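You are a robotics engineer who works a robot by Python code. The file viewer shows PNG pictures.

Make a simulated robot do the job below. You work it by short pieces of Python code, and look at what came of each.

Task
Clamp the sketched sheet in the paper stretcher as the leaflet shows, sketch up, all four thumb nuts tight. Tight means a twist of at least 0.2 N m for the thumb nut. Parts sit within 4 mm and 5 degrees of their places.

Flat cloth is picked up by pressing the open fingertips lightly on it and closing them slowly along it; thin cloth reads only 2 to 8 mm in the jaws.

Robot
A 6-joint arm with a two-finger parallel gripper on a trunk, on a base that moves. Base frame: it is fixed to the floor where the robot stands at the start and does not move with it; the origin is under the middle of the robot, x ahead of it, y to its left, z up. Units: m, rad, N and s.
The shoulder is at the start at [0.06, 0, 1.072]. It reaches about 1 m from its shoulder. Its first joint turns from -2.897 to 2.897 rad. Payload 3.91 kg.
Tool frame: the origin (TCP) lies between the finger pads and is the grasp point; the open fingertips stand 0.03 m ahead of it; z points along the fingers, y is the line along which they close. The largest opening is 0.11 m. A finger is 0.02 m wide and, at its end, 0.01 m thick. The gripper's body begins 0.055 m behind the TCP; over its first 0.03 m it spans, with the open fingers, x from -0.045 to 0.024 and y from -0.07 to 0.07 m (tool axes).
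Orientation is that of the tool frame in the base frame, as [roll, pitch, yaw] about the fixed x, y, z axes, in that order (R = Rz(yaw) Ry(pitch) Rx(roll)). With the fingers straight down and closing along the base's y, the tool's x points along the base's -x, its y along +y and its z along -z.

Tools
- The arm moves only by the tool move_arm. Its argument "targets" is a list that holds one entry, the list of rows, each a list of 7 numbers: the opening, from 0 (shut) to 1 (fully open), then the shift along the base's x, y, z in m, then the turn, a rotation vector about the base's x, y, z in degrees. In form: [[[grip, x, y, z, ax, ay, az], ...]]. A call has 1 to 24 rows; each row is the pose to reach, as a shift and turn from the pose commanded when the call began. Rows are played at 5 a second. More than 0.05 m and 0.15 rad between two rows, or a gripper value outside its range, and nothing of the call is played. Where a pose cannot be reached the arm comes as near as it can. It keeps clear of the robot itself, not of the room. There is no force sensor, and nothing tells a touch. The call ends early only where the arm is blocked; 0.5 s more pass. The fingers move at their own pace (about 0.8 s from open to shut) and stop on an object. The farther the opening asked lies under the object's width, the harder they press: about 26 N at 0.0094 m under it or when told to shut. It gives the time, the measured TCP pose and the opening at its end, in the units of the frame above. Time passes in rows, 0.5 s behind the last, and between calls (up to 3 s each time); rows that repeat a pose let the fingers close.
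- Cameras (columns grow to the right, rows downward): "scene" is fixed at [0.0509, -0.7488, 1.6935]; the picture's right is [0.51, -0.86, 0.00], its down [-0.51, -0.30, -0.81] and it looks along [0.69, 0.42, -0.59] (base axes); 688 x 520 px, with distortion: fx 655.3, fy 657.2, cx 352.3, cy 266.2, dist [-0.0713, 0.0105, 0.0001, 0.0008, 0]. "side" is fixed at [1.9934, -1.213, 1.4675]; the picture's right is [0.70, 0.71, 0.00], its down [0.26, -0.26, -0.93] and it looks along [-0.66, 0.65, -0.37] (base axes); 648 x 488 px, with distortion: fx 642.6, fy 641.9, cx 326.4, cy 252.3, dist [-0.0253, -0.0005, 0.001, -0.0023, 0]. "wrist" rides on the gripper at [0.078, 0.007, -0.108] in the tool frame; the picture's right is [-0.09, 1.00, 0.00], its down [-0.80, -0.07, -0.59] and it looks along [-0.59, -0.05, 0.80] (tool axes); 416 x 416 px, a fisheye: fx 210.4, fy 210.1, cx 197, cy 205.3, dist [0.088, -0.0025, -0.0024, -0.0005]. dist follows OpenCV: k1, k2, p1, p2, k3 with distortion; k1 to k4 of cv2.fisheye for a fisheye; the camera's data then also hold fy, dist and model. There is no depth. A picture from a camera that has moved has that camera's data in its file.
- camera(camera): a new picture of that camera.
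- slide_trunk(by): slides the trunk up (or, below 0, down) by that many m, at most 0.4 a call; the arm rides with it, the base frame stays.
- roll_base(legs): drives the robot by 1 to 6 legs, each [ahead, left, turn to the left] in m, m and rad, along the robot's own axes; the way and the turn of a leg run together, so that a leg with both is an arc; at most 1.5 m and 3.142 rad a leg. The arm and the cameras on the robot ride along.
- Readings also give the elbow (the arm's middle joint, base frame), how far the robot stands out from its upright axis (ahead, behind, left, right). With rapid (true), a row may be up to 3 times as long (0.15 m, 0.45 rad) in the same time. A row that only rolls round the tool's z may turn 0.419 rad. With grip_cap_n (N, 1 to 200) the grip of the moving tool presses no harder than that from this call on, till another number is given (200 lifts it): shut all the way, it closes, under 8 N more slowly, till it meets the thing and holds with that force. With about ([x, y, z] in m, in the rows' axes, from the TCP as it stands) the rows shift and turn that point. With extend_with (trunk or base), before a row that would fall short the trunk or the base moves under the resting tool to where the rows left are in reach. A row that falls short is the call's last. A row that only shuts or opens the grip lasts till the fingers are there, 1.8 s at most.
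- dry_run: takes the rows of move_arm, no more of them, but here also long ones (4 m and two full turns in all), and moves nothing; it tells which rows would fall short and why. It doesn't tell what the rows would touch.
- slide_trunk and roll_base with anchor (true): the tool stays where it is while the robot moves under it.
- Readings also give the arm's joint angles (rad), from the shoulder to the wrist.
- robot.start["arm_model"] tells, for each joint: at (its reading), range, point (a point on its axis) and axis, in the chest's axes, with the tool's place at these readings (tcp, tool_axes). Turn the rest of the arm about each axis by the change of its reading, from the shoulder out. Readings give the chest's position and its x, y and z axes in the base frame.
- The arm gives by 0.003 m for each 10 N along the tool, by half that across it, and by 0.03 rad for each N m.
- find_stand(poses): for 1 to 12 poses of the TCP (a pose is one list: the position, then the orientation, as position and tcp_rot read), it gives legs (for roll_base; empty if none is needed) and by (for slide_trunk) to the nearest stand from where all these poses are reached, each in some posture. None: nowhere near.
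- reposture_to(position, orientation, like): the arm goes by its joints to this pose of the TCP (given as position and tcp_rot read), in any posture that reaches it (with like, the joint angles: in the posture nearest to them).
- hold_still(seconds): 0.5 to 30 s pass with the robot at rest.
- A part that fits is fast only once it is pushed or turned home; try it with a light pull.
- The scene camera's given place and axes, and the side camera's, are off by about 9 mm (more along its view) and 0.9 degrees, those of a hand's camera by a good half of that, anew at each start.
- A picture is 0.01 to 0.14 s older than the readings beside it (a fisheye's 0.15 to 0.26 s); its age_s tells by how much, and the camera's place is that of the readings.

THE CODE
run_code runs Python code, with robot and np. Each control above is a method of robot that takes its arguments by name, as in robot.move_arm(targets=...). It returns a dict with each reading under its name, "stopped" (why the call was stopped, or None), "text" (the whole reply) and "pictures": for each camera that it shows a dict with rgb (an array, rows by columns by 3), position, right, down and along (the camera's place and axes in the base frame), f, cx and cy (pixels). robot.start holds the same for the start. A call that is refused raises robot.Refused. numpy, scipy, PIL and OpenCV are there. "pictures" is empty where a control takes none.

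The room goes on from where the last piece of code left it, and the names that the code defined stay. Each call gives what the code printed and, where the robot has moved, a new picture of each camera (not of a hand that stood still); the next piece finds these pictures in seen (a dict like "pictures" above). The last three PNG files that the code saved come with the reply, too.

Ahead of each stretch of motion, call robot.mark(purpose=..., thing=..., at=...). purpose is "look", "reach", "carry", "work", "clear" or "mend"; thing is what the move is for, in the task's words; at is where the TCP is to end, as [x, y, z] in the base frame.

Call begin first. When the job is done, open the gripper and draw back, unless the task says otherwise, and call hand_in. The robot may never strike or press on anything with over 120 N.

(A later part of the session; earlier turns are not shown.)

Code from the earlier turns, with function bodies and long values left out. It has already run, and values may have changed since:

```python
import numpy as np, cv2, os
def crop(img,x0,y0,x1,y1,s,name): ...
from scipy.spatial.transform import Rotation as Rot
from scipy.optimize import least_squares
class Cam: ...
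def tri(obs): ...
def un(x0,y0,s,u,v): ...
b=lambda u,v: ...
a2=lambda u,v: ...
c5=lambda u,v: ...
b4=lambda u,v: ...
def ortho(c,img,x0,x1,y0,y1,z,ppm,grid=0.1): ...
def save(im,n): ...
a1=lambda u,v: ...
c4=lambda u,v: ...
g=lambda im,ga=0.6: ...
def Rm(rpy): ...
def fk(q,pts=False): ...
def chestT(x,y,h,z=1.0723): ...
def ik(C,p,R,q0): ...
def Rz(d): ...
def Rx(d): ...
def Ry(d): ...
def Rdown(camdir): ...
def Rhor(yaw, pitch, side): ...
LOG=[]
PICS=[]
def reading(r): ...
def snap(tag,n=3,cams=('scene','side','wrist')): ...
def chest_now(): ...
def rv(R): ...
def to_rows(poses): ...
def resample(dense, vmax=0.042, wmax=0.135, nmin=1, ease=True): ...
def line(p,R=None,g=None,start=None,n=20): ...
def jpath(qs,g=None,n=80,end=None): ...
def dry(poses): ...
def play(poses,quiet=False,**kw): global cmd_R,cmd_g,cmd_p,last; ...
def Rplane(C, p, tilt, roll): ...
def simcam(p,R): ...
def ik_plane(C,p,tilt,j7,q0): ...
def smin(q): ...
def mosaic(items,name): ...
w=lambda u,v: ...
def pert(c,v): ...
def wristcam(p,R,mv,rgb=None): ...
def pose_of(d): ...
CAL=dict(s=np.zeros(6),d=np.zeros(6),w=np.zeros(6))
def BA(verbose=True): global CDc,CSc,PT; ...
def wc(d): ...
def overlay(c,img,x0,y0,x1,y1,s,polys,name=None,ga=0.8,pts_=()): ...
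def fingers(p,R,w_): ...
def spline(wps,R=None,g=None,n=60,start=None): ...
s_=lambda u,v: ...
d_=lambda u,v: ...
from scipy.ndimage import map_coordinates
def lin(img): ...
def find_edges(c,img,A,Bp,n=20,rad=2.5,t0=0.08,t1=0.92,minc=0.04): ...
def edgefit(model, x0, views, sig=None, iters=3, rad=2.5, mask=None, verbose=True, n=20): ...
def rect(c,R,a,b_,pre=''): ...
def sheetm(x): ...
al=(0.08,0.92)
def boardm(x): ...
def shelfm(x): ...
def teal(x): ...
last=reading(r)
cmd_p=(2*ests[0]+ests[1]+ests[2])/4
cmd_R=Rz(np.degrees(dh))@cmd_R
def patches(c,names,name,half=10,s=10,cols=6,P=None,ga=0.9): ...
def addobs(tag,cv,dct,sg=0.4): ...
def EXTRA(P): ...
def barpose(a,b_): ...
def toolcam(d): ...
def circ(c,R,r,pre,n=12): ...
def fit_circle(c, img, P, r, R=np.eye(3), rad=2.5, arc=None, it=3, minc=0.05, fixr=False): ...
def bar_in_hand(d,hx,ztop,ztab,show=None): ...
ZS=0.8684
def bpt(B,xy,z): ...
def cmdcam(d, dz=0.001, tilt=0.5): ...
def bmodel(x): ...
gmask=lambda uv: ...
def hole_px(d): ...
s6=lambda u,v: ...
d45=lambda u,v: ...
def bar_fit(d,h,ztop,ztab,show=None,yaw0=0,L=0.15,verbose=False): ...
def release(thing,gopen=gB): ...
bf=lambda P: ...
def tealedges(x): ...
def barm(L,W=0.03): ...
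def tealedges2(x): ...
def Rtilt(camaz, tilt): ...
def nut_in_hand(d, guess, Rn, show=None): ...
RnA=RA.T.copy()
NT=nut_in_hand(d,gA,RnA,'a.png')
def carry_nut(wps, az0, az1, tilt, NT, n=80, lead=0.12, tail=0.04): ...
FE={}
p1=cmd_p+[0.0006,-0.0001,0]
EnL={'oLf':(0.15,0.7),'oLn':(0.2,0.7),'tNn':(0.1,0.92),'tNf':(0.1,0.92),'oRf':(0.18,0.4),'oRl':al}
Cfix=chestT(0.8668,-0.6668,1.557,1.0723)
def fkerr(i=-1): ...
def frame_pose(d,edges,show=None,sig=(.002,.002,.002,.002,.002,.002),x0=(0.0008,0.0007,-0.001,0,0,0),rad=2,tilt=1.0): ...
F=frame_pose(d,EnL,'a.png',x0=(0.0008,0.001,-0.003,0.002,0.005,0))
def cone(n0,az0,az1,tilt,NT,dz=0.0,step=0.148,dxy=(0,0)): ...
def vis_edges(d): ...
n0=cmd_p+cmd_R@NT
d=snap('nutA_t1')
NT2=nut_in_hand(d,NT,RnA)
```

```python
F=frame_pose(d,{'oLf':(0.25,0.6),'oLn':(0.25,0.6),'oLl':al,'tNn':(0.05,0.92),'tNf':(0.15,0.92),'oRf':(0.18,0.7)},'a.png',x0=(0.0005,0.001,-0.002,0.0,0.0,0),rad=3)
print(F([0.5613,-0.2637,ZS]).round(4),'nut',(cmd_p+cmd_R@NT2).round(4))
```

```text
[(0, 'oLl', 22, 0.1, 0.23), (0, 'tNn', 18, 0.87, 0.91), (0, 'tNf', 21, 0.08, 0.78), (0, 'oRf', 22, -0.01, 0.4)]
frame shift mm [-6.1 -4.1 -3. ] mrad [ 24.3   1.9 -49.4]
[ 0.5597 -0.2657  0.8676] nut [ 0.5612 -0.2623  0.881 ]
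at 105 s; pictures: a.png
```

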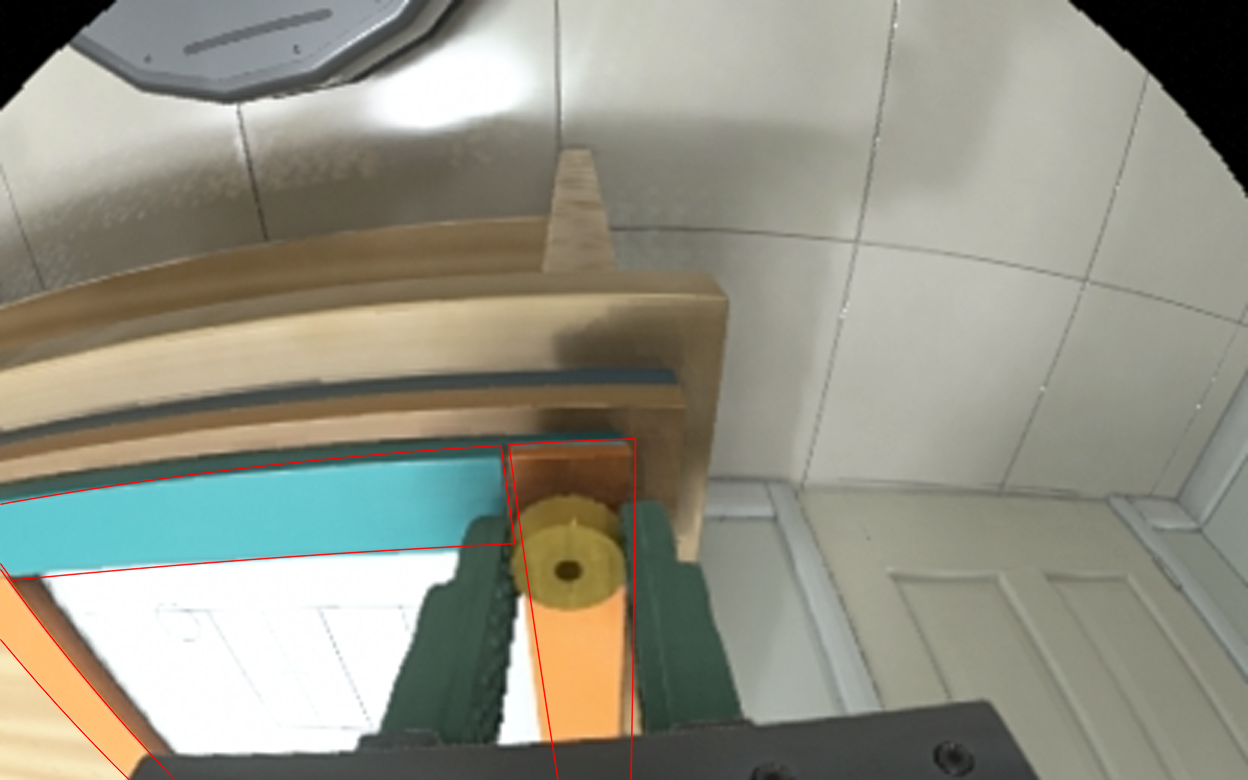

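```python
def finger_mask(c,w_):
    m=np.zeros((416,416),np.uint8); ct=wristcam(np.zeros(3),np.eye(3),CAL['w'])
    for sy in(-1,1):
        P=[[sx*0.011,sy*y,z] for sx in(-1,1) for y in(w_/2-0.001,w_/2+0.018) for z in(-0.05,0.031)]
        cv2.fillConvexPoly(m,cv2.convexHull(ct.proj(P).astype(np.int32)),1)
    cv2.circle(m,(189,185),23,1,-1)
    cv2.fillPoly(m,[np.array([[0,300],[20,280],[42,247],[335,229],[360,275],[416,340],[416,416],[0,416]])],1)
    yy,xx=np.mgrid[:416,:416]; m[np.hypot(xx-203,yy-206)>250]=1
    return cv2.dilate(m,np.ones((3,3),np.uint8))
FEK=[('oLn',0.02,0.98),('oLf',0.18,0.82),('oRf',0.18,0.82),('oRn',0.02,0.98),('tNn',0.03,0.97),('tNf',0.03,0.97),('tFn',0.03,0.97),('tFf',0.03,0.97)]
# n/f of the oranges: outer and inner long edges
print({k:(FE[k][0].round(3),FE[k][1].round(3)) for k in('oLn','oLf','oRn','oRf')})
FEK=[('oLf',0.02,0.98),('oLn',0.18,0.82),('oRf',0.18,0.82),('oRn',0.02,0.98),('tNn',0.03,0.97),('tNf',0.03,0.97),('tFn',0.03,0.97),('tFf',0.03,0.97)]
FCEN={k:np.mean([FE[k+e][0] for e in 'nflr']+[FE[k+e][1] for e in 'nflr'],0) for k in('oL','oR','tN','tF')}
def frame_pose(d,show=None,x0=(0.0003,0.001,-0.0015,0,0,0),verbose=True):
    c=cmdcam(d,dz=0,tilt=0.7); o=c.pos.copy(); M=finger_mask(c,d['rd']['g']); im=c.rgb.astype(np.float32)/255
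    x=np.array(x0,float); xp=x.copy(); sig=np.array([.002,.002,.003,.003,.003,.004])
    Ps=[];Pin=[];Pt=[]
    for k,t0,t1 in FEK:
        A,B_=FE[k]; t=np.linspace(t0,t1,40); P=A+np.outer(t,B_-A); e=(B_-A)/np.linalg.norm(B_-A); n=FCEN[k[:2]]-A; n-=e*(n@e); n/=np.linalg.norm(n)
        Ps.append(P); Pin.append(P+0.009*n); Pt.append(P+0.001*e)
    Ps,Pin,Pt=map(np.concatenate,(Ps,Pin,Pt))
    tf=lambda x,P:o+(P-o)@Rot.from_rotvec(x[3:]).as_matrix().T+x[:3]
    for it,rad in enumerate((6,4,2.5,2)):
        uv=c.proj(tf(x,Ps)); tg=c.proj(tf(x,Pt))-uv; tg/=np.linalg.norm(tg,axis=1)[:,None]; nr=np.c_[-tg[:,1],tg[:,0]]
        di=((c.proj(tf(x,Pin))-uv)*nr).sum(1); nr*=-np.sign(di)[:,None]; di=np.abs(di)
        sel=[];ob=[]
        for i in range(len(uv)):
            if di[i]<3.5: continue
            ss=np.arange(-min(di[i],rad+3),rad+1.5,0.25); q=uv[i]+np.outer(ss,nr[i])
            if q.min()<1 or q.max()>414 or M[q[:,1].round().astype(int),q[:,0].round().astype(int)].any(): continue
            pr=np.stack([map_coordinates(im[...,ch],[q[:,1],q[:,0]],order=1) for ch in range(3)],1)
            gr=np.linalg.norm(pr[4:]-pr[:-4],axis=1); sg=ss[2:-2]
            pk=[j for j in range(2,len(gr)-2) if gr[j]>=gr[j-2:j+3].max() and gr[j]>max(0.05,0.3*gr.max())]
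            if not pk: continue
            j=pk[0]; lo=max(0,j-4); w_=np.maximum(gr[lo:j+5]-0.5*gr[j],0); sel.append(i); ob.append(uv[i]+nr[i]*(w_*sg[lo:j+5]).sum()/w_.sum())
        sel=np.array(sel); ob=np.array(ob)
        f=lambda x:np.r_[((c.proj(tf(x,Ps[sel]))-ob)*nr[sel]).sum(1)/0.6,(x-xp)/sig]
        x=least_squares(f,x,x_scale=0.001,loss='soft_l1' if it<2 else 'cauchy',f_scale=1.0).x
    if verbose: print('frame shift mm',(x[:3]*1e3).round(1),'mrad',(x[3:]*1e3).round(1),'n',len(sel),'med px',np.median(np.abs(f(x)[:-6])*0.6).round(2))
    if show: overlay(c,c.rgb,0,0,416,260,3,[(tf(x,np.array(v)),(255,0,0)) for v in FE.values()],show)
    return lambda P:tf(x,np.array(P,float)[None])[0]
STW={'nL':[0.5613,-0.2637,ZS],'nR':[0.7714,-0.2718,ZS],'fL':[0.5683,-0.0792,ZS],'fR':[0.7784,-0.0873,ZS]}
for dd in PICS[-3:]:
    F=frame_pose(dd,'a.png'); p,R=dd['cmd']; print(dd['tag'],'nut top - stud top mm',((p+R@NT-F(STW['nL']))*1e3).round(1))
```

```text
{'oLn': (array([ 0.575, -0.28 ,  0.857]), array([ 0.583, -0.066,  0.857])), 'oLf': (array([ 0.545, -0.279,  0.857]), array([ 0.553, -0.065,  0.857])), 'oRn': (array([ 0.787, -0.288,  0.857]), array([ 0.795, -0.074,  0.857])), 'oRf': (array([ 0.757, -0.287,  0.857]), array([ 0.765, -0.073,  0.857]))}
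frame shift mm [ 0.3  1.  -1.5] mrad [ 1.2  2.3 -1.7] n 149 med px 0.13
nutA_over nut top - stud top mm [-0.3  0.5 38.4]
frame shift mm [-0.4  1.4 -4.6] mrad [0.7 1.8 1.6] n 125 med px 0.14
nutA_on nut top - stud top mm [ 0.6  0.1 17. ]
frame shift mm [-7.6  4.2 -2.8] mrad [  0.2  -1.6 -80.3] n 108 med px 0.12
nutA_t1 nut top - stud top mm [-0.2 -1.2 15.3]
at 105 s; pictures: a.png
```

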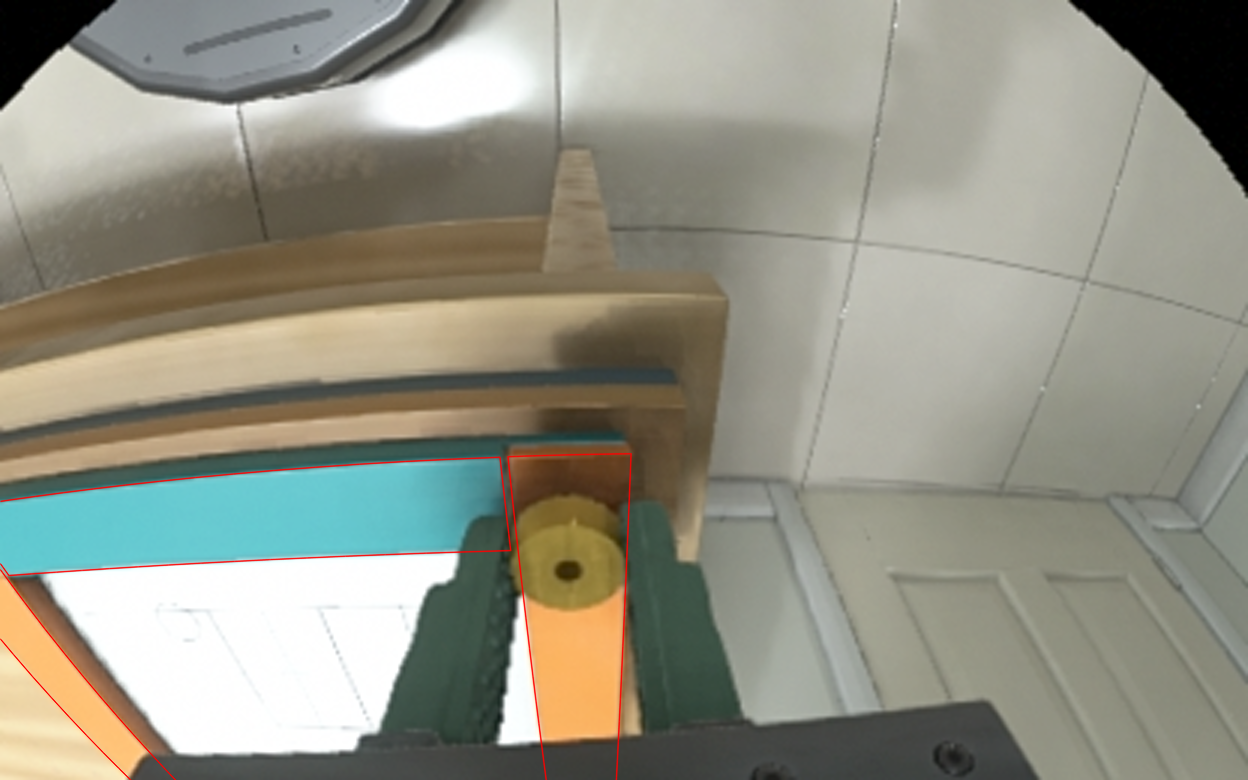

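```python
def cone(n0,az0,az1,tilt,NT,dz=0.0,step=0.148,dxy=(0,0)):
    L=abs(np.radians(az1-az0)); n=int(np.ceil(L/step+1.3)); w_=np.ones(n); w_[-2:]=[0.55,0.15]; t=np.cumsum(w_)/w_.sum(); out=[]
    for i,s_ in enumerate(t):
        R=Rtilt(az0+(az1-az0)*s_,tilt); k=min(1,(i+1)/4); out.append((n0+[dxy[0]*k,dxy[1]*k,dz*s_]-R@NT,R,0.0))
    return out
n0=cmd_p+cmd_R@NT
play(cone(n0,-92,-200,10,NT,dz=-0.0008)); d=snap('nutA_t2'); print(fkerr())
NT2=nut_in_hand(d,NT,RnA)
F=frame_pose(d,'a.png'); print('nut top - stud top mm',((cmd_p+cmd_R@NT2-F(STW['nL']))*1e3).round(1))
crop(g(d['scene'].rgb,0.7),225,395,285,450,14,'b.png')
crop(g(d['side'].rgb,0.7),185,205,235,245,16,'c.png')
```

```text
t 108.4 cmd [ 0.5587 -0.2613  0.8963] err mm [ 0.3 -2.3  1.7] rot mrad [-0.  4. -5.] g 0.0251 q [-0.908  0.829  0.     1.587 -0.07   0.888  2.866] trunk [-0.487, 0.053] None ["joints allow a turn about the tool's z of: [0.0, -5.76]"]
(array([ 0.5, -1. ,  1.6]), array([ 2.,  3., -3.]))
nut top in tool [0.0004 0.     0.0162] r 0.0031 40 px [189.05 189.79]
frame shift mm [ 1.3  2.2 -1.7] mrad [  5.   -0.  -16.7] n 154 med px 0.13
nut top - stud top mm [-0.8  0.2 13.7]
at 108 s; pictures: scene, wrist, side, a.png, b.png, c.png
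```

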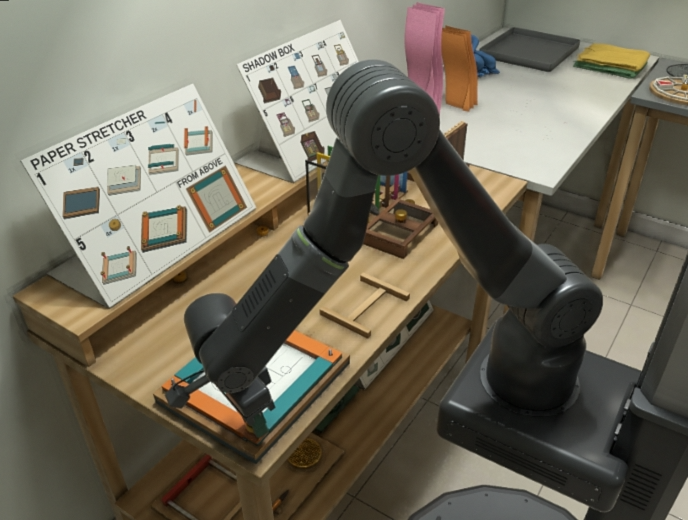

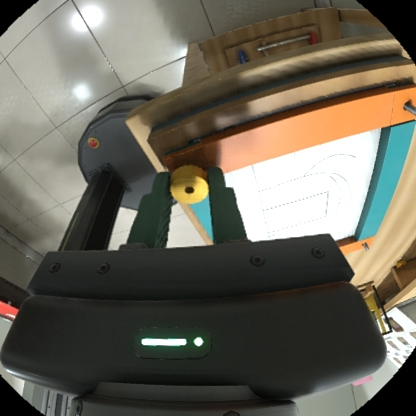

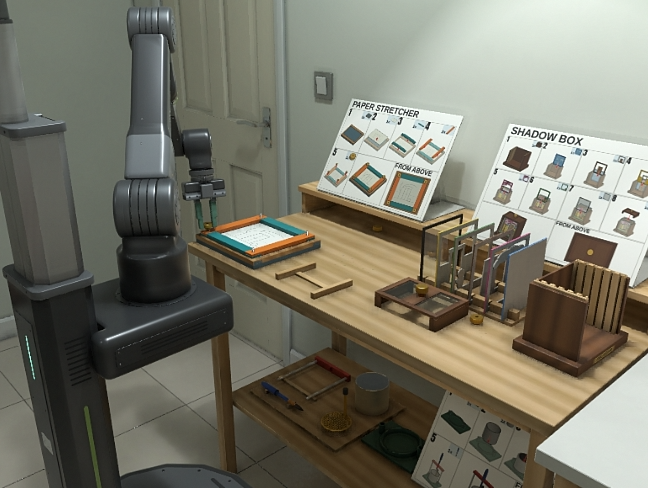

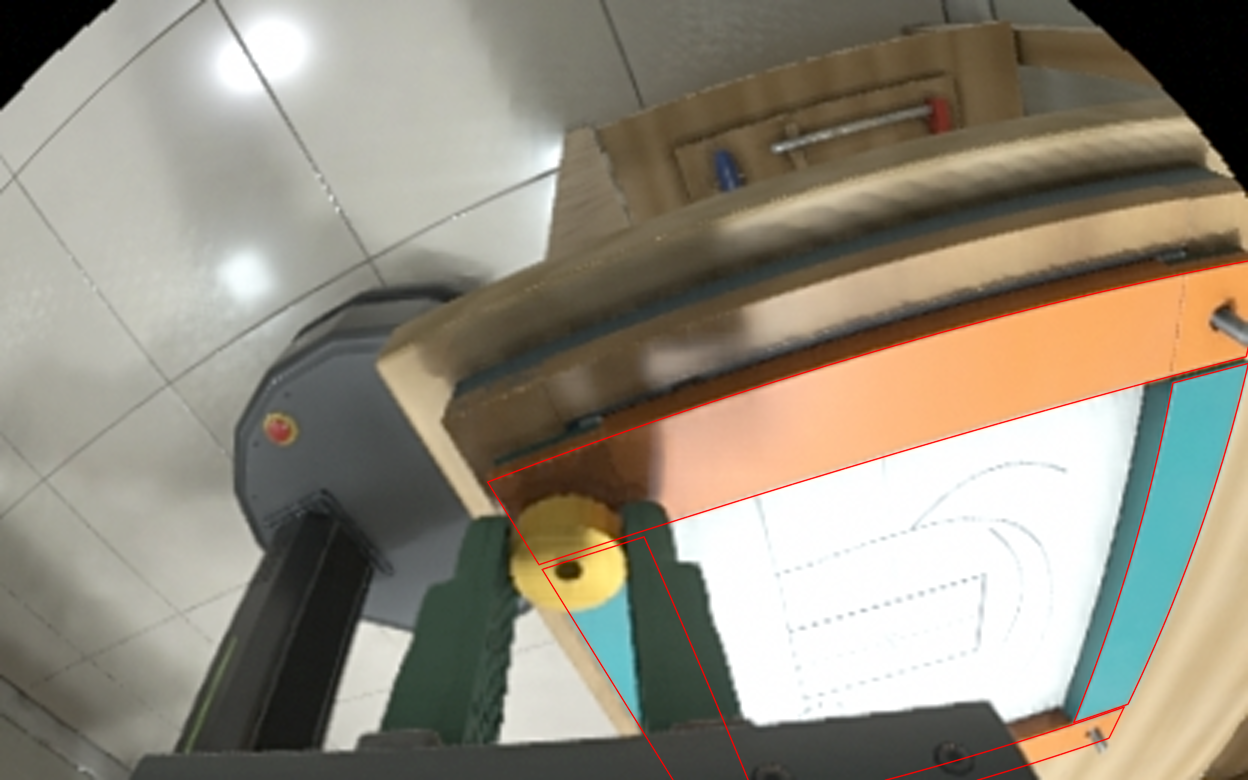

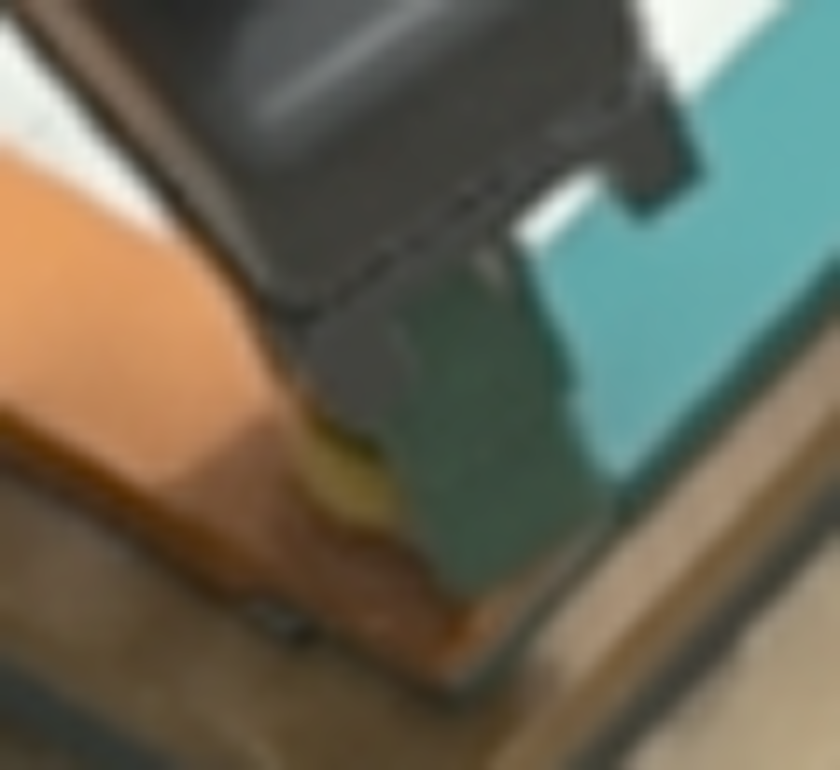

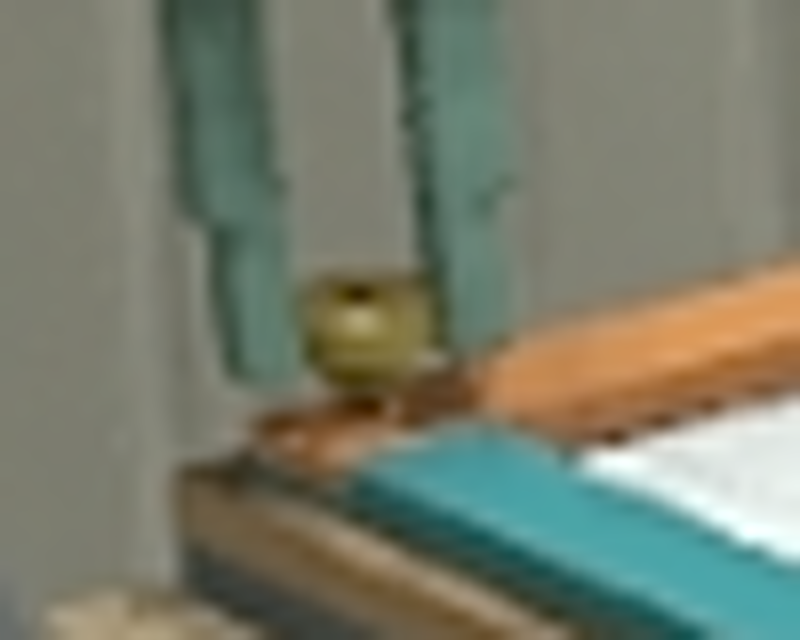

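```python
gS=0.040/0.11; ZG=0.0175
def roll_rows(p0,p1,az0,az1,g_,step=0.41,tail=(0.5,0.12),head=(0.6,)):
    L=abs(np.radians(az1-az0)); nmid=max(0,int(np.ceil(L/step-sum(tail)-sum(head)))); w_=np.array(list(head)+[1.0]*nmid+list(tail)); t=np.cumsum(w_)/w_.sum()
    return [(p0+(p1-p0)*s_,Rdown(az0+(az1-az0)*s_),g_) for s_ in t]
def az_for(p,j7):
    q,e=ik(chest_now(),np.array(p),Rdown(-90),[0,0.8,0,1.6,0,0.7,0]); return -90+np.degrees(q[6]-j7)
ntop=cmd_p+cmd_R@NT; pV=ntop+[0,-0.0002,ZG+0.0003]
azA=az_for(pV,-2.85); azB=az_for(pV,2.88); print(azA,azB,pV)
robot.mark(purpose='work',thing='first thumb nut',at=pV.tolist())
path=[(cmd_p.copy(),cmd_R,gS)]
for az,tl in ((-197,6),(-192,1.5),(-185,0)):
    R=Rtilt(az,tl); path.append((pV-[0,0,ZG]-R@np.array([0,0,ZG]),R,gS))
path+=roll_rows(pV,pV,-185,azA,gS,head=())
play(path); d=snap('nutA_back'); print(fkerr())
F=frame_pose(d,'a.png'); print('stud (cmd axes)',F(STW['nL']).round(4))
NV=np.diag([1.,-1,-1]); nt=nut_in_hand(d,[0,0,ZG],NV,'b.png'); print((cmd_p+cmd_R@nt).round(4))
```

```text
122.81470623804324 -205.49011037191846 [ 0.5611536  -0.26236372  0.898     ]
t 113.1 cmd [ 0.5612 -0.2624  0.898 ] err mm [ 0.6 -1.6  2.5] rot mrad [ 1.  4. -2.] g 0.0405 q [-0.883  0.771  0.     1.682  0.002  0.684 -2.848] trunk [-0.487, 0.053] None ["joints allow a turn about the tool's z of: [5.76, -0.175]"]
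(array([-0.2, -1.3,  2.4]), array([2., 3., 1.]))
frame shift mm [-0.4  0.1 -0.4] mrad [10.9  1.9  4.5] n 135 med px 0.12
stud (cmd axes) [ 0.5609 -0.262   0.8672]
nut top in tool [-0.0034 -0.0003  0.0175] r 0.0051 27 px [189.3  193.44]
[ 0.5628 -0.2654  0.8805]
at 113 s; pictures: scene, wrist, side, a.png, b.png
```

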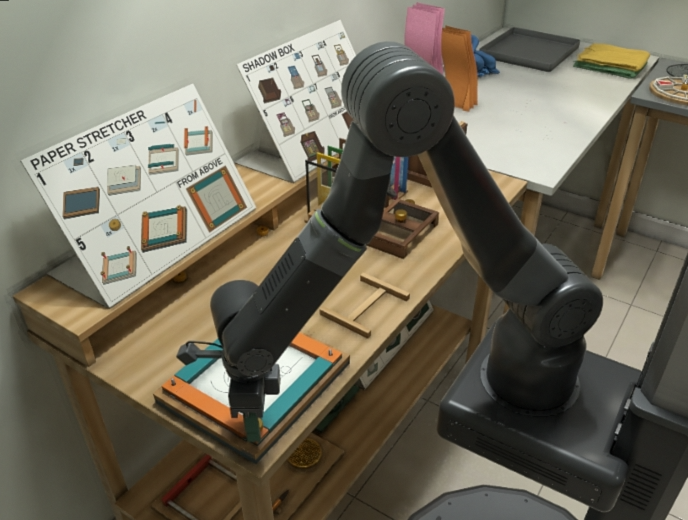

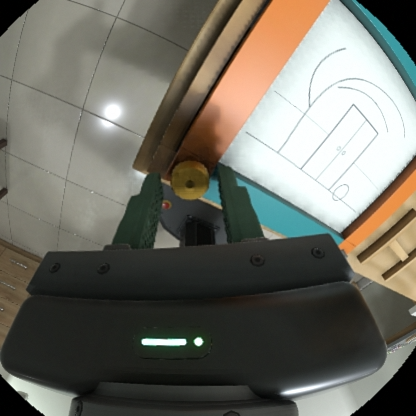

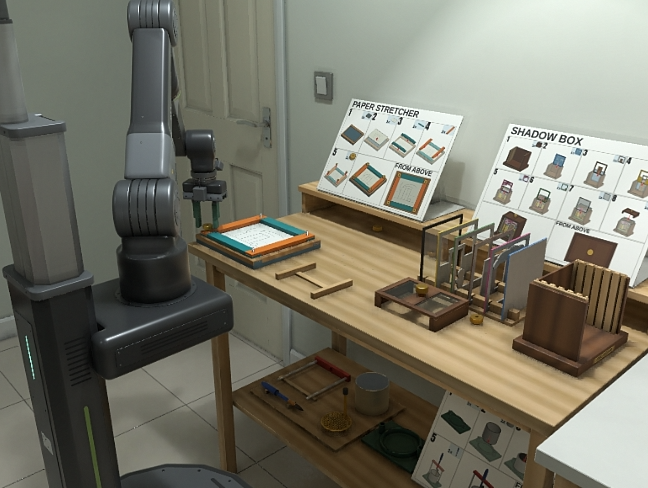

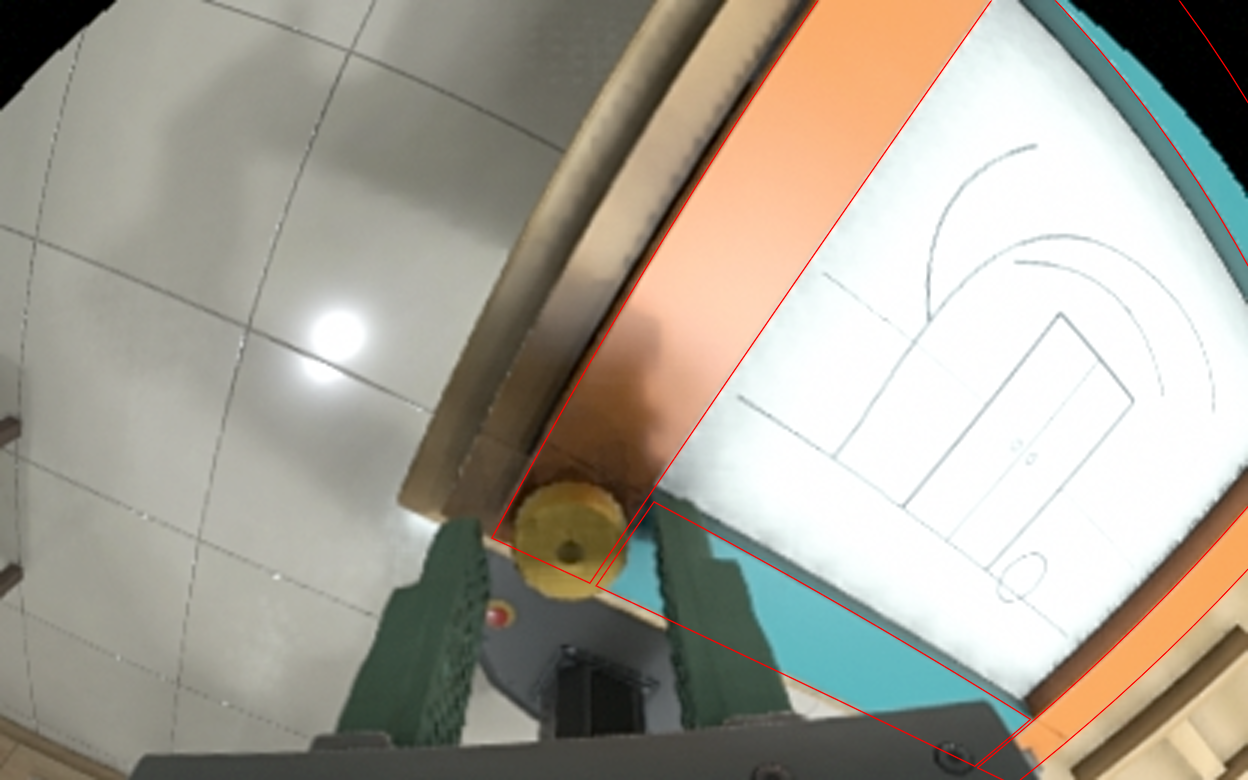

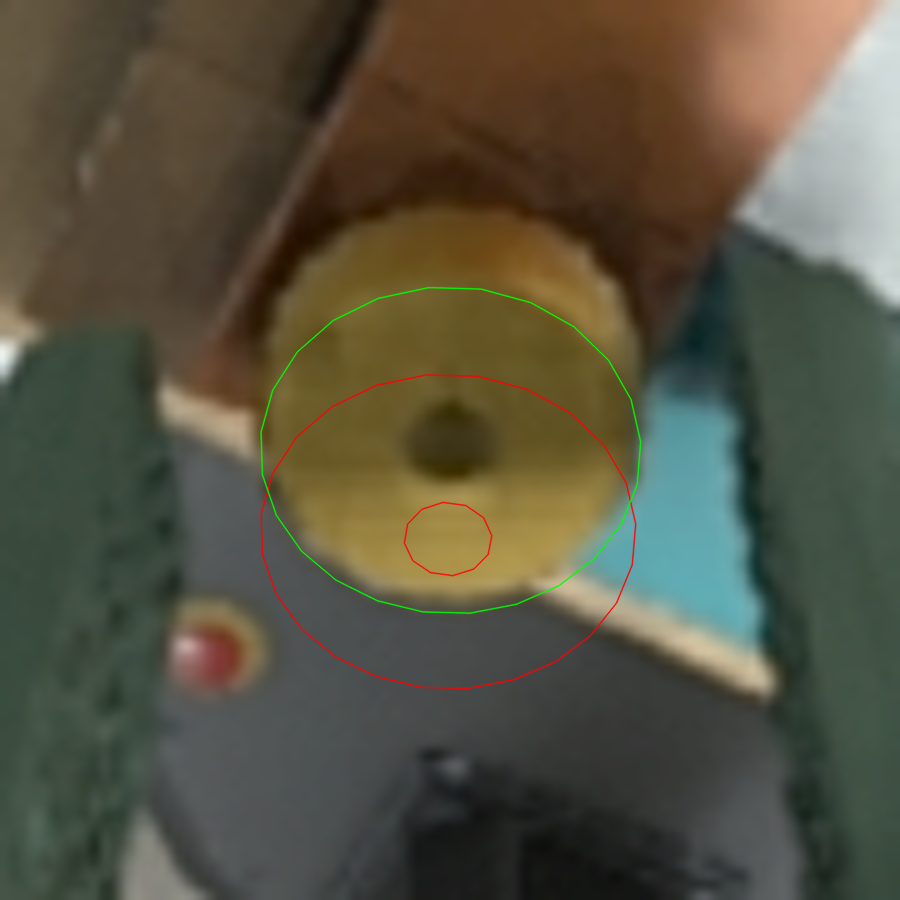

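```python
da=PICS[-2]
mosaic([(g(da['side'].rgb,0.7),193,212,32,32,18),(g(d['side'].rgb,0.7),193,212,32,32,18)],'a.png')
mosaic([(g(da['scene'].rgb,0.6),235,405,40,40,15),(g(d['scene'].rgb,0.6),235,405,40,40,15)],'b.png')
crop(g(d['wrist'].rgb,0.7),160,150,220,210,16,'c.png')
print(CDc.proj([[0.5613,-0.2640,z] for z in (0.8571,0.8684,0.8731,0.882)]).round(1))
```

```text
[[207.3 230.7]
 [207.  226.9]
 [206.9 225.4]
 [206.6 222.3]]
at 113 s; pictures: a.png, b.png, c.png
```

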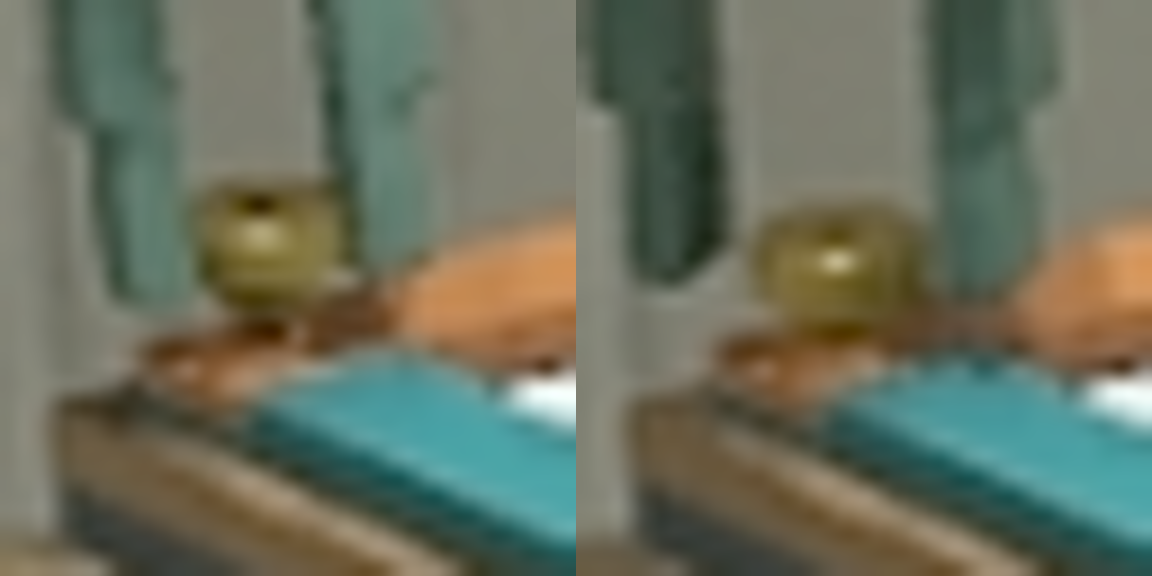

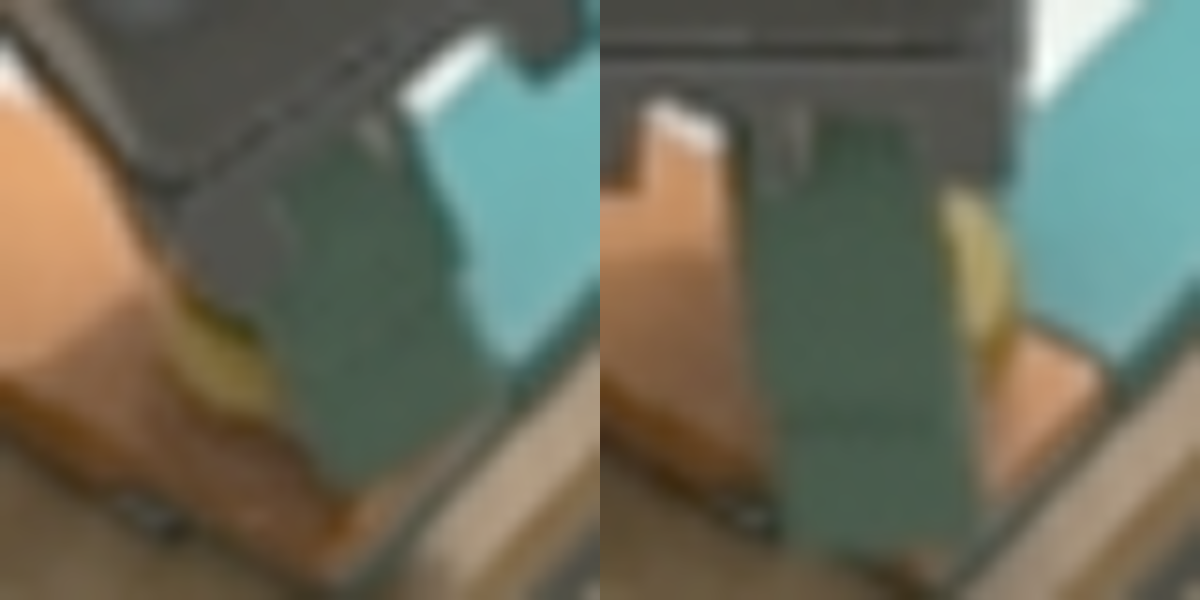

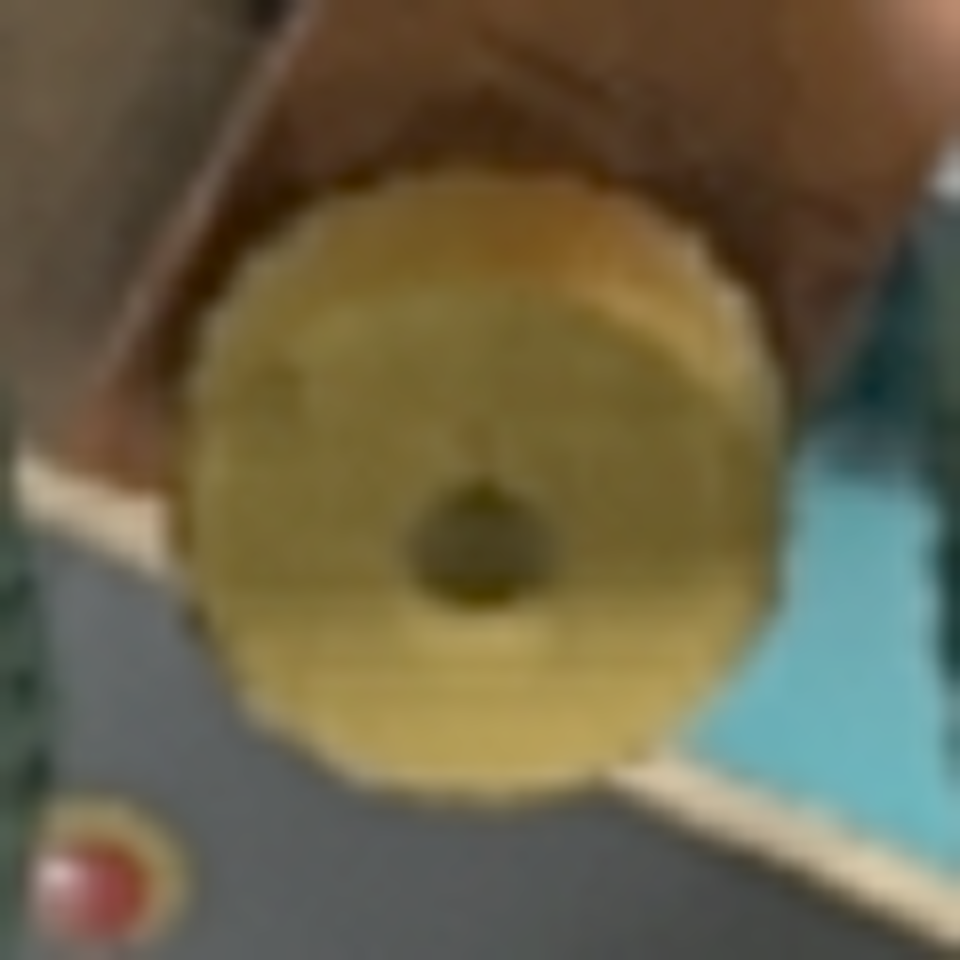

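```python
def nut_height(d,F,st,px=None,show=None):
    # height of the nut's top above the bars, from its hole's ray and the stud's axis
    c=cmdcam(d,dz=0,tilt=0.7); A=F(np.r_[st[:2],0.8571]); ax=F(np.r_[st[:2],0.9571])-A; ax/=np.linalg.norm(ax)
    if px is None:
        im=cv2.GaussianBlur(c.rgb[...,:2].astype(np.float32).sum(2),(0,0),2.0); u0=c.proj(A+0.019*ax)[0]
        x0,y0=int(u0[0])-4,int(u0[1])-8; w_=im[y0:y0+19,x0:x0+9]; j=np.unravel_index(w_.argmin(),w_.shape); px=(x0+j[1],y0+j[0])
    for it in range(2):
        D=c.ray(px)[0]; s_=np.linalg.lstsq(np.c_[ax,-D],c.pos-A,rcond=None)[0]; P=c.pos+D*s_[1]
        h=fit_circle(c,c.rgb,P,0.003,rad=2,fixr=True,minc=0.02); px=c.proj(h[0])[0]
    D=c.ray(px)[0]; s_=np.linalg.lstsq(np.c_[ax,-D],c.pos-A,rcond=None)[0]; P=c.pos+D*s_[1]
    print('nut top above bar %.1f mm, off axis %.1f mm, px'%(s_[0]*1e3,np.linalg.norm(P-A-s_[0]*ax)*1e3),px.round(2),'top',P.round(4))
    if show: overlay(c,c.rgb,145,135,235,225,10,[(v,(255,0,0)) for v in circ(P,np.eye(3),0.003,'h').values()]+[(v,(255,0,0)) for v in circ(P,np.eye(3),0.013,'h',24).values()],show)
    return s_[0],P
hgt,Pn=nut_height(d,F,STW['nL'],show='a.png')
for dd in PICS[-4:-1]:
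    nut_height(dd,frame_pose(dd,verbose=False),STW['nL'],px=(189,190))
```

```text
nut top above bar 18.1 mm, off axis 0.2 mm, px [189.56 184.08] top [ 0.5611 -0.262   0.8741]
nut top above bar 28.1 mm, off axis 0.5 mm, px [189.04 189.92] top [ 0.5614 -0.2623  0.8805]
nut top above bar 25.2 mm, off axis 0.1 mm, px [188.97 189.88] top [ 0.5614 -0.2609  0.8796]
nut top above bar 24.0 mm, off axis 0.1 mm, px [189.05 189.77] top [ 0.5618 -0.2625  0.8792]
at 113 s; pictures: a.png
```

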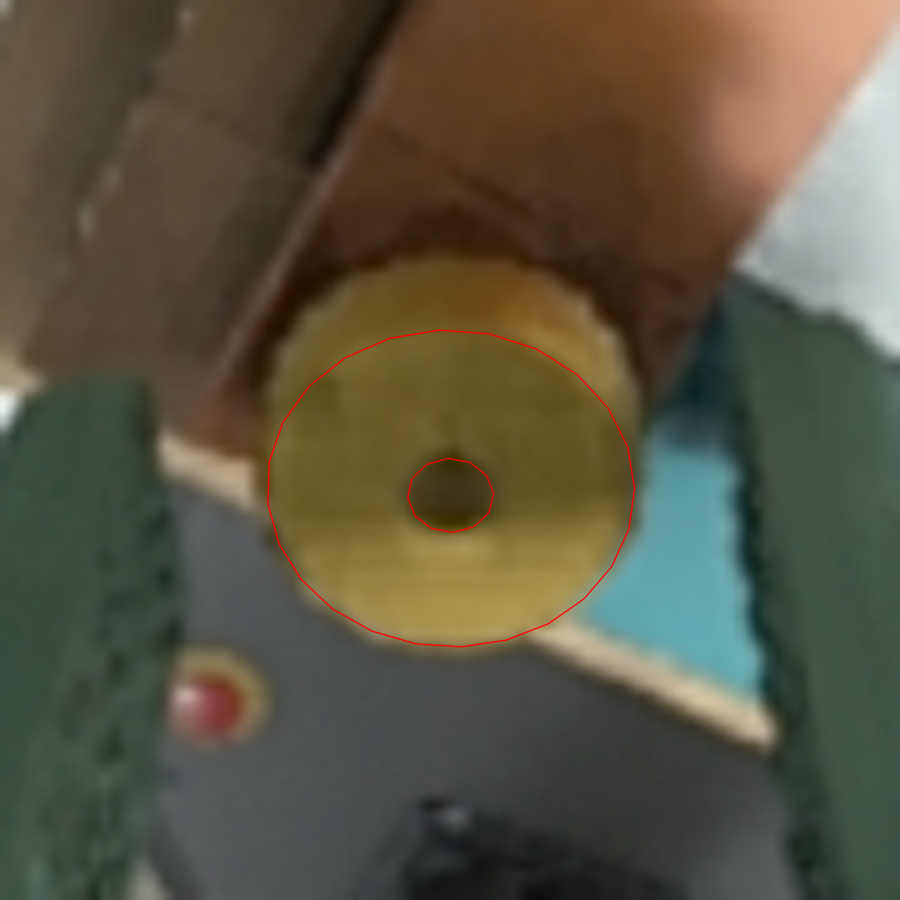

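```python
def az_now(): return np.degrees(np.arctan2(cmd_R[1,0],cmd_R[0,0]))
def board_check(d):
    x=edgefit(lambda x:rect(np.array([x[0],x[1],0.8452]),Rz(np.degrees(x[2])),0.272,0.232,'o'),[0.6700,-0.1749,np.radians(-2.2)],[(CSc,d['scene'].rgb,{'on':(0.2,0.95),'ol':(0.05,0.7)}),(CDc,d['side'].rgb,{'on':(0.3,0.95)})],sig=[.01,.01,.05],verbose=False,rad=2)
    print('board',x[:2].round(4),np.degrees(x[2]).round(2)); return x
def status(tag,st,show=None):
    d=snap(tag); F=frame_pose(d); h,P=nut_height(d,F,STW[st],show=show); board_check(d)
    print('fk',fkerr(),'read yaw err mrad %.1f'%(rv(last['R']@cmd_R.T)[2]*1e3)); return d,h,P
AZ=azA
p1=np.array([0.5611,-0.2622,0.8741+ZG])
play([(cmd_p+(p1-cmd_p)*0.7,cmd_R,gS),(p1,cmd_R,gS),(p1,cmd_R,0.0)],grip_cap_n=12)
d,h,P=status('A_g','nL')
rows=roll_rows(cmd_p,cmd_p+[0,0,-0.0012],AZ,AZ-120,0.0,step=0.35); AZ-=120
play(rows); d,h,P=status('A_s1','nL','a.png')
```

```text
t 115.1 cmd [ 0.5611 -0.2622  0.8916] err mm [ 0.3 -0.9  0.5] rot mrad [-2. -1. -3.] g 0.026 q [-0.883  0.787  0.     1.682  0.002  0.672 -2.845] trunk [-0.487, 0.053] None ["joints allow a turn about the tool's z of: [5.76, -0.175]"]
frame shift mm [-0.7  1.1 -1.2] mrad [ 0.7 -3.1 -0.9] n 123 med px 0.09
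nut top above bar 17.8 mm, off axis 0.0 mm, px [188.68 189.18] top [ 0.5609 -0.2625  0.8737]
board [ 0.6701 -0.1748] -2.15
fk (array([ 0.1, -1.6,  1.5]), array([-1.,  0., -2.])) read yaw err mrad -2.5
t 117.1 cmd [ 0.5611 -0.2622  0.8904] err mm [-0.4 -0.7  0.9] rot mrad [ 6.  5. -8.] g 0.026 q [-0.885  0.787  0.     1.684 -0.002  0.66  -0.74 ] trunk [-0.487, 0.053] None ["joints allow a turn about the tool's z of: [3.665, -2.269]"]
frame shift mm [ 0.4  1.3 -2.6] mrad [-6.   0.5 -8. ] n 112 med px 0.11
nut top above bar 19.3 mm, off axis 0.3 mm, px [189.05 189.1 ] top [ 0.5617 -0.2621  0.8738]
board [ 0.6701 -0.1748] -2.12
fk (array([-1.5, -0.8,  2.5]), array([ 8.,  6., -7.])) read yaw err mrad -8.1
at 117 s; pictures: scene, wrist, side, a.png
```

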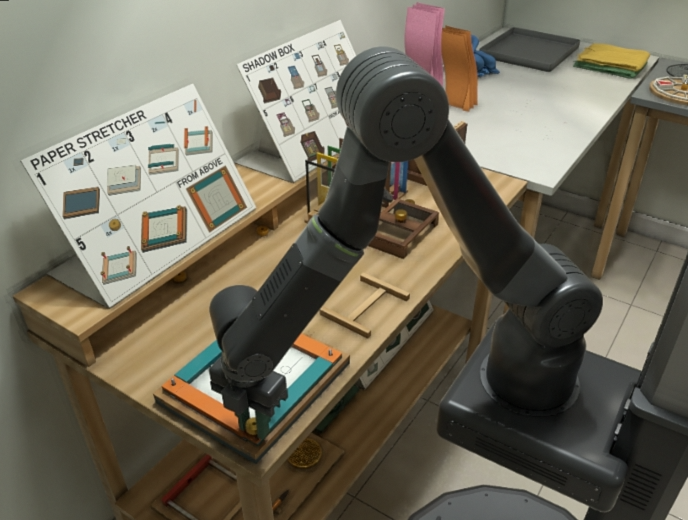

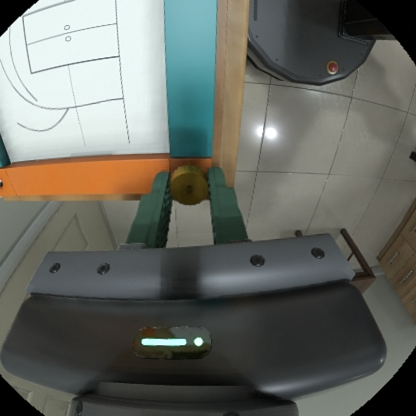

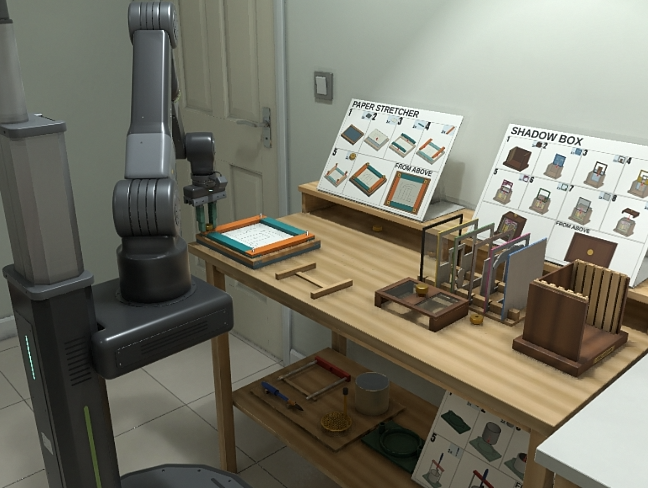

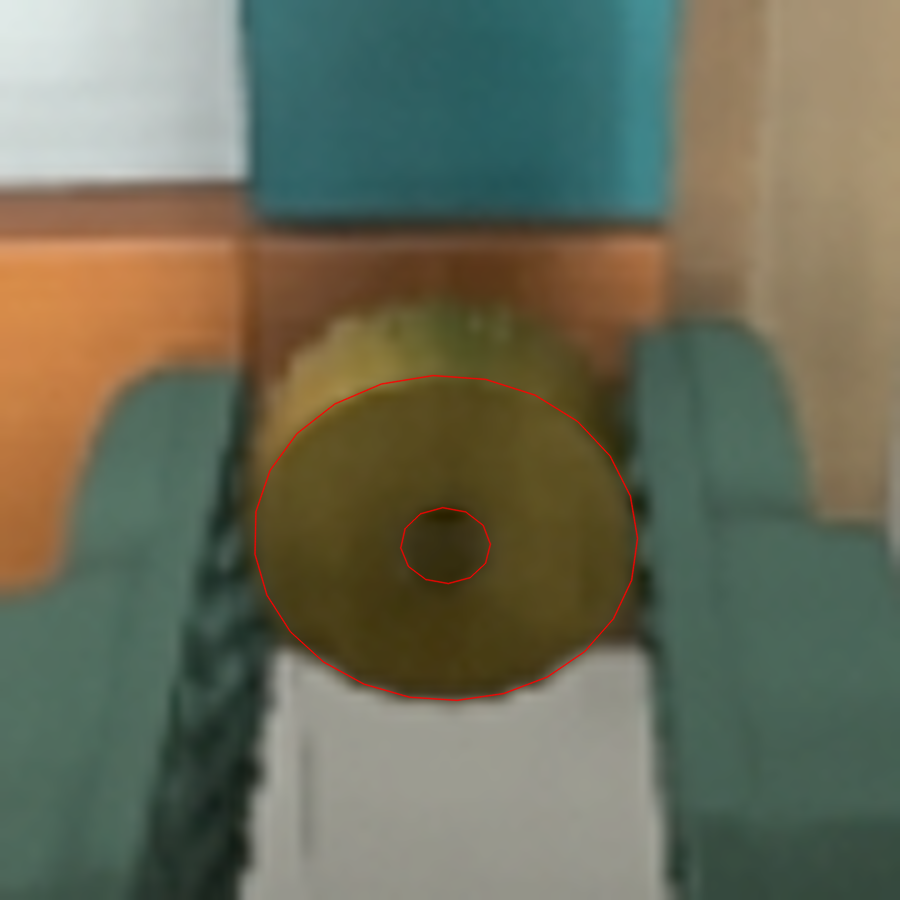

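```python
for k,da in enumerate((104,104)):
    rows=roll_rows(cmd_p,cmd_p+[0,0,-0.0003],AZ,AZ-da,0.0,step=0.35); AZ-=da
    play(rows); d,h,P=status('A_s%d'%(k+2),'nL','a.png')
    x=board_check(d)
    if abs(np.degrees(x[2])+2.15)>0.5: break
```

```text
t 118.9 cmd [ 0.5611 -0.2622  0.8901] err mm [-0.1 -0.1  2.1] rot mrad [ 2. -3. -6.] g 0.0256 q [-0.885  0.789  0.     1.681 -0.007  0.668  1.077] trunk [-0.487, 0.053] None ["joints allow a turn about the tool's z of: [1.92, -4.014]"]
frame shift mm [-0.7  1.6 -2.9] mrad [ -0.5  -1.1 -12.3] n 94 med px 0.11
nut top above bar 19.8 mm, off axis 0.5 mm, px [188.97 190.16] top [ 0.5612 -0.2623  0.874 ]
board [ 0.6701 -0.1748] -2.11
fk (array([-0.9, -0.4,  2.7]), array([ 6., -1., -5.])) read yaw err mrad -6.0
board [ 0.6701 -0.1748] -2.11
t 120.6 cmd [ 0.5611 -0.2622  0.8898] err mm [ 0.3 -0.8  2.2] rot mrad [-1. -3. -6.] g 0.0254 q [-0.883  0.791  0.     1.679 -0.002  0.672  2.885] trunk [-0.487, 0.053] None ["joints allow a turn about the tool's z of: [0.0, -5.76]"]
frame shift mm [ 1.9  4.4 -1.6] mrad [  2.6  -3.3 -58.1] n 150 med px 0.17
nut top above bar 17.7 mm, off axis 0.6 mm, px [189.33 190.25] top [ 0.5614 -0.2622  0.8733]
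board [ 0.6701 -0.1748] -2.18
fk (array([-0.3, -0.6,  2.2]), array([ 1., -2., -4.])) read yaw err mrad -6.0
board [ 0.6701 -0.1748] -2.18
at 121 s; pictures: scene, wrist, side, a.png
```

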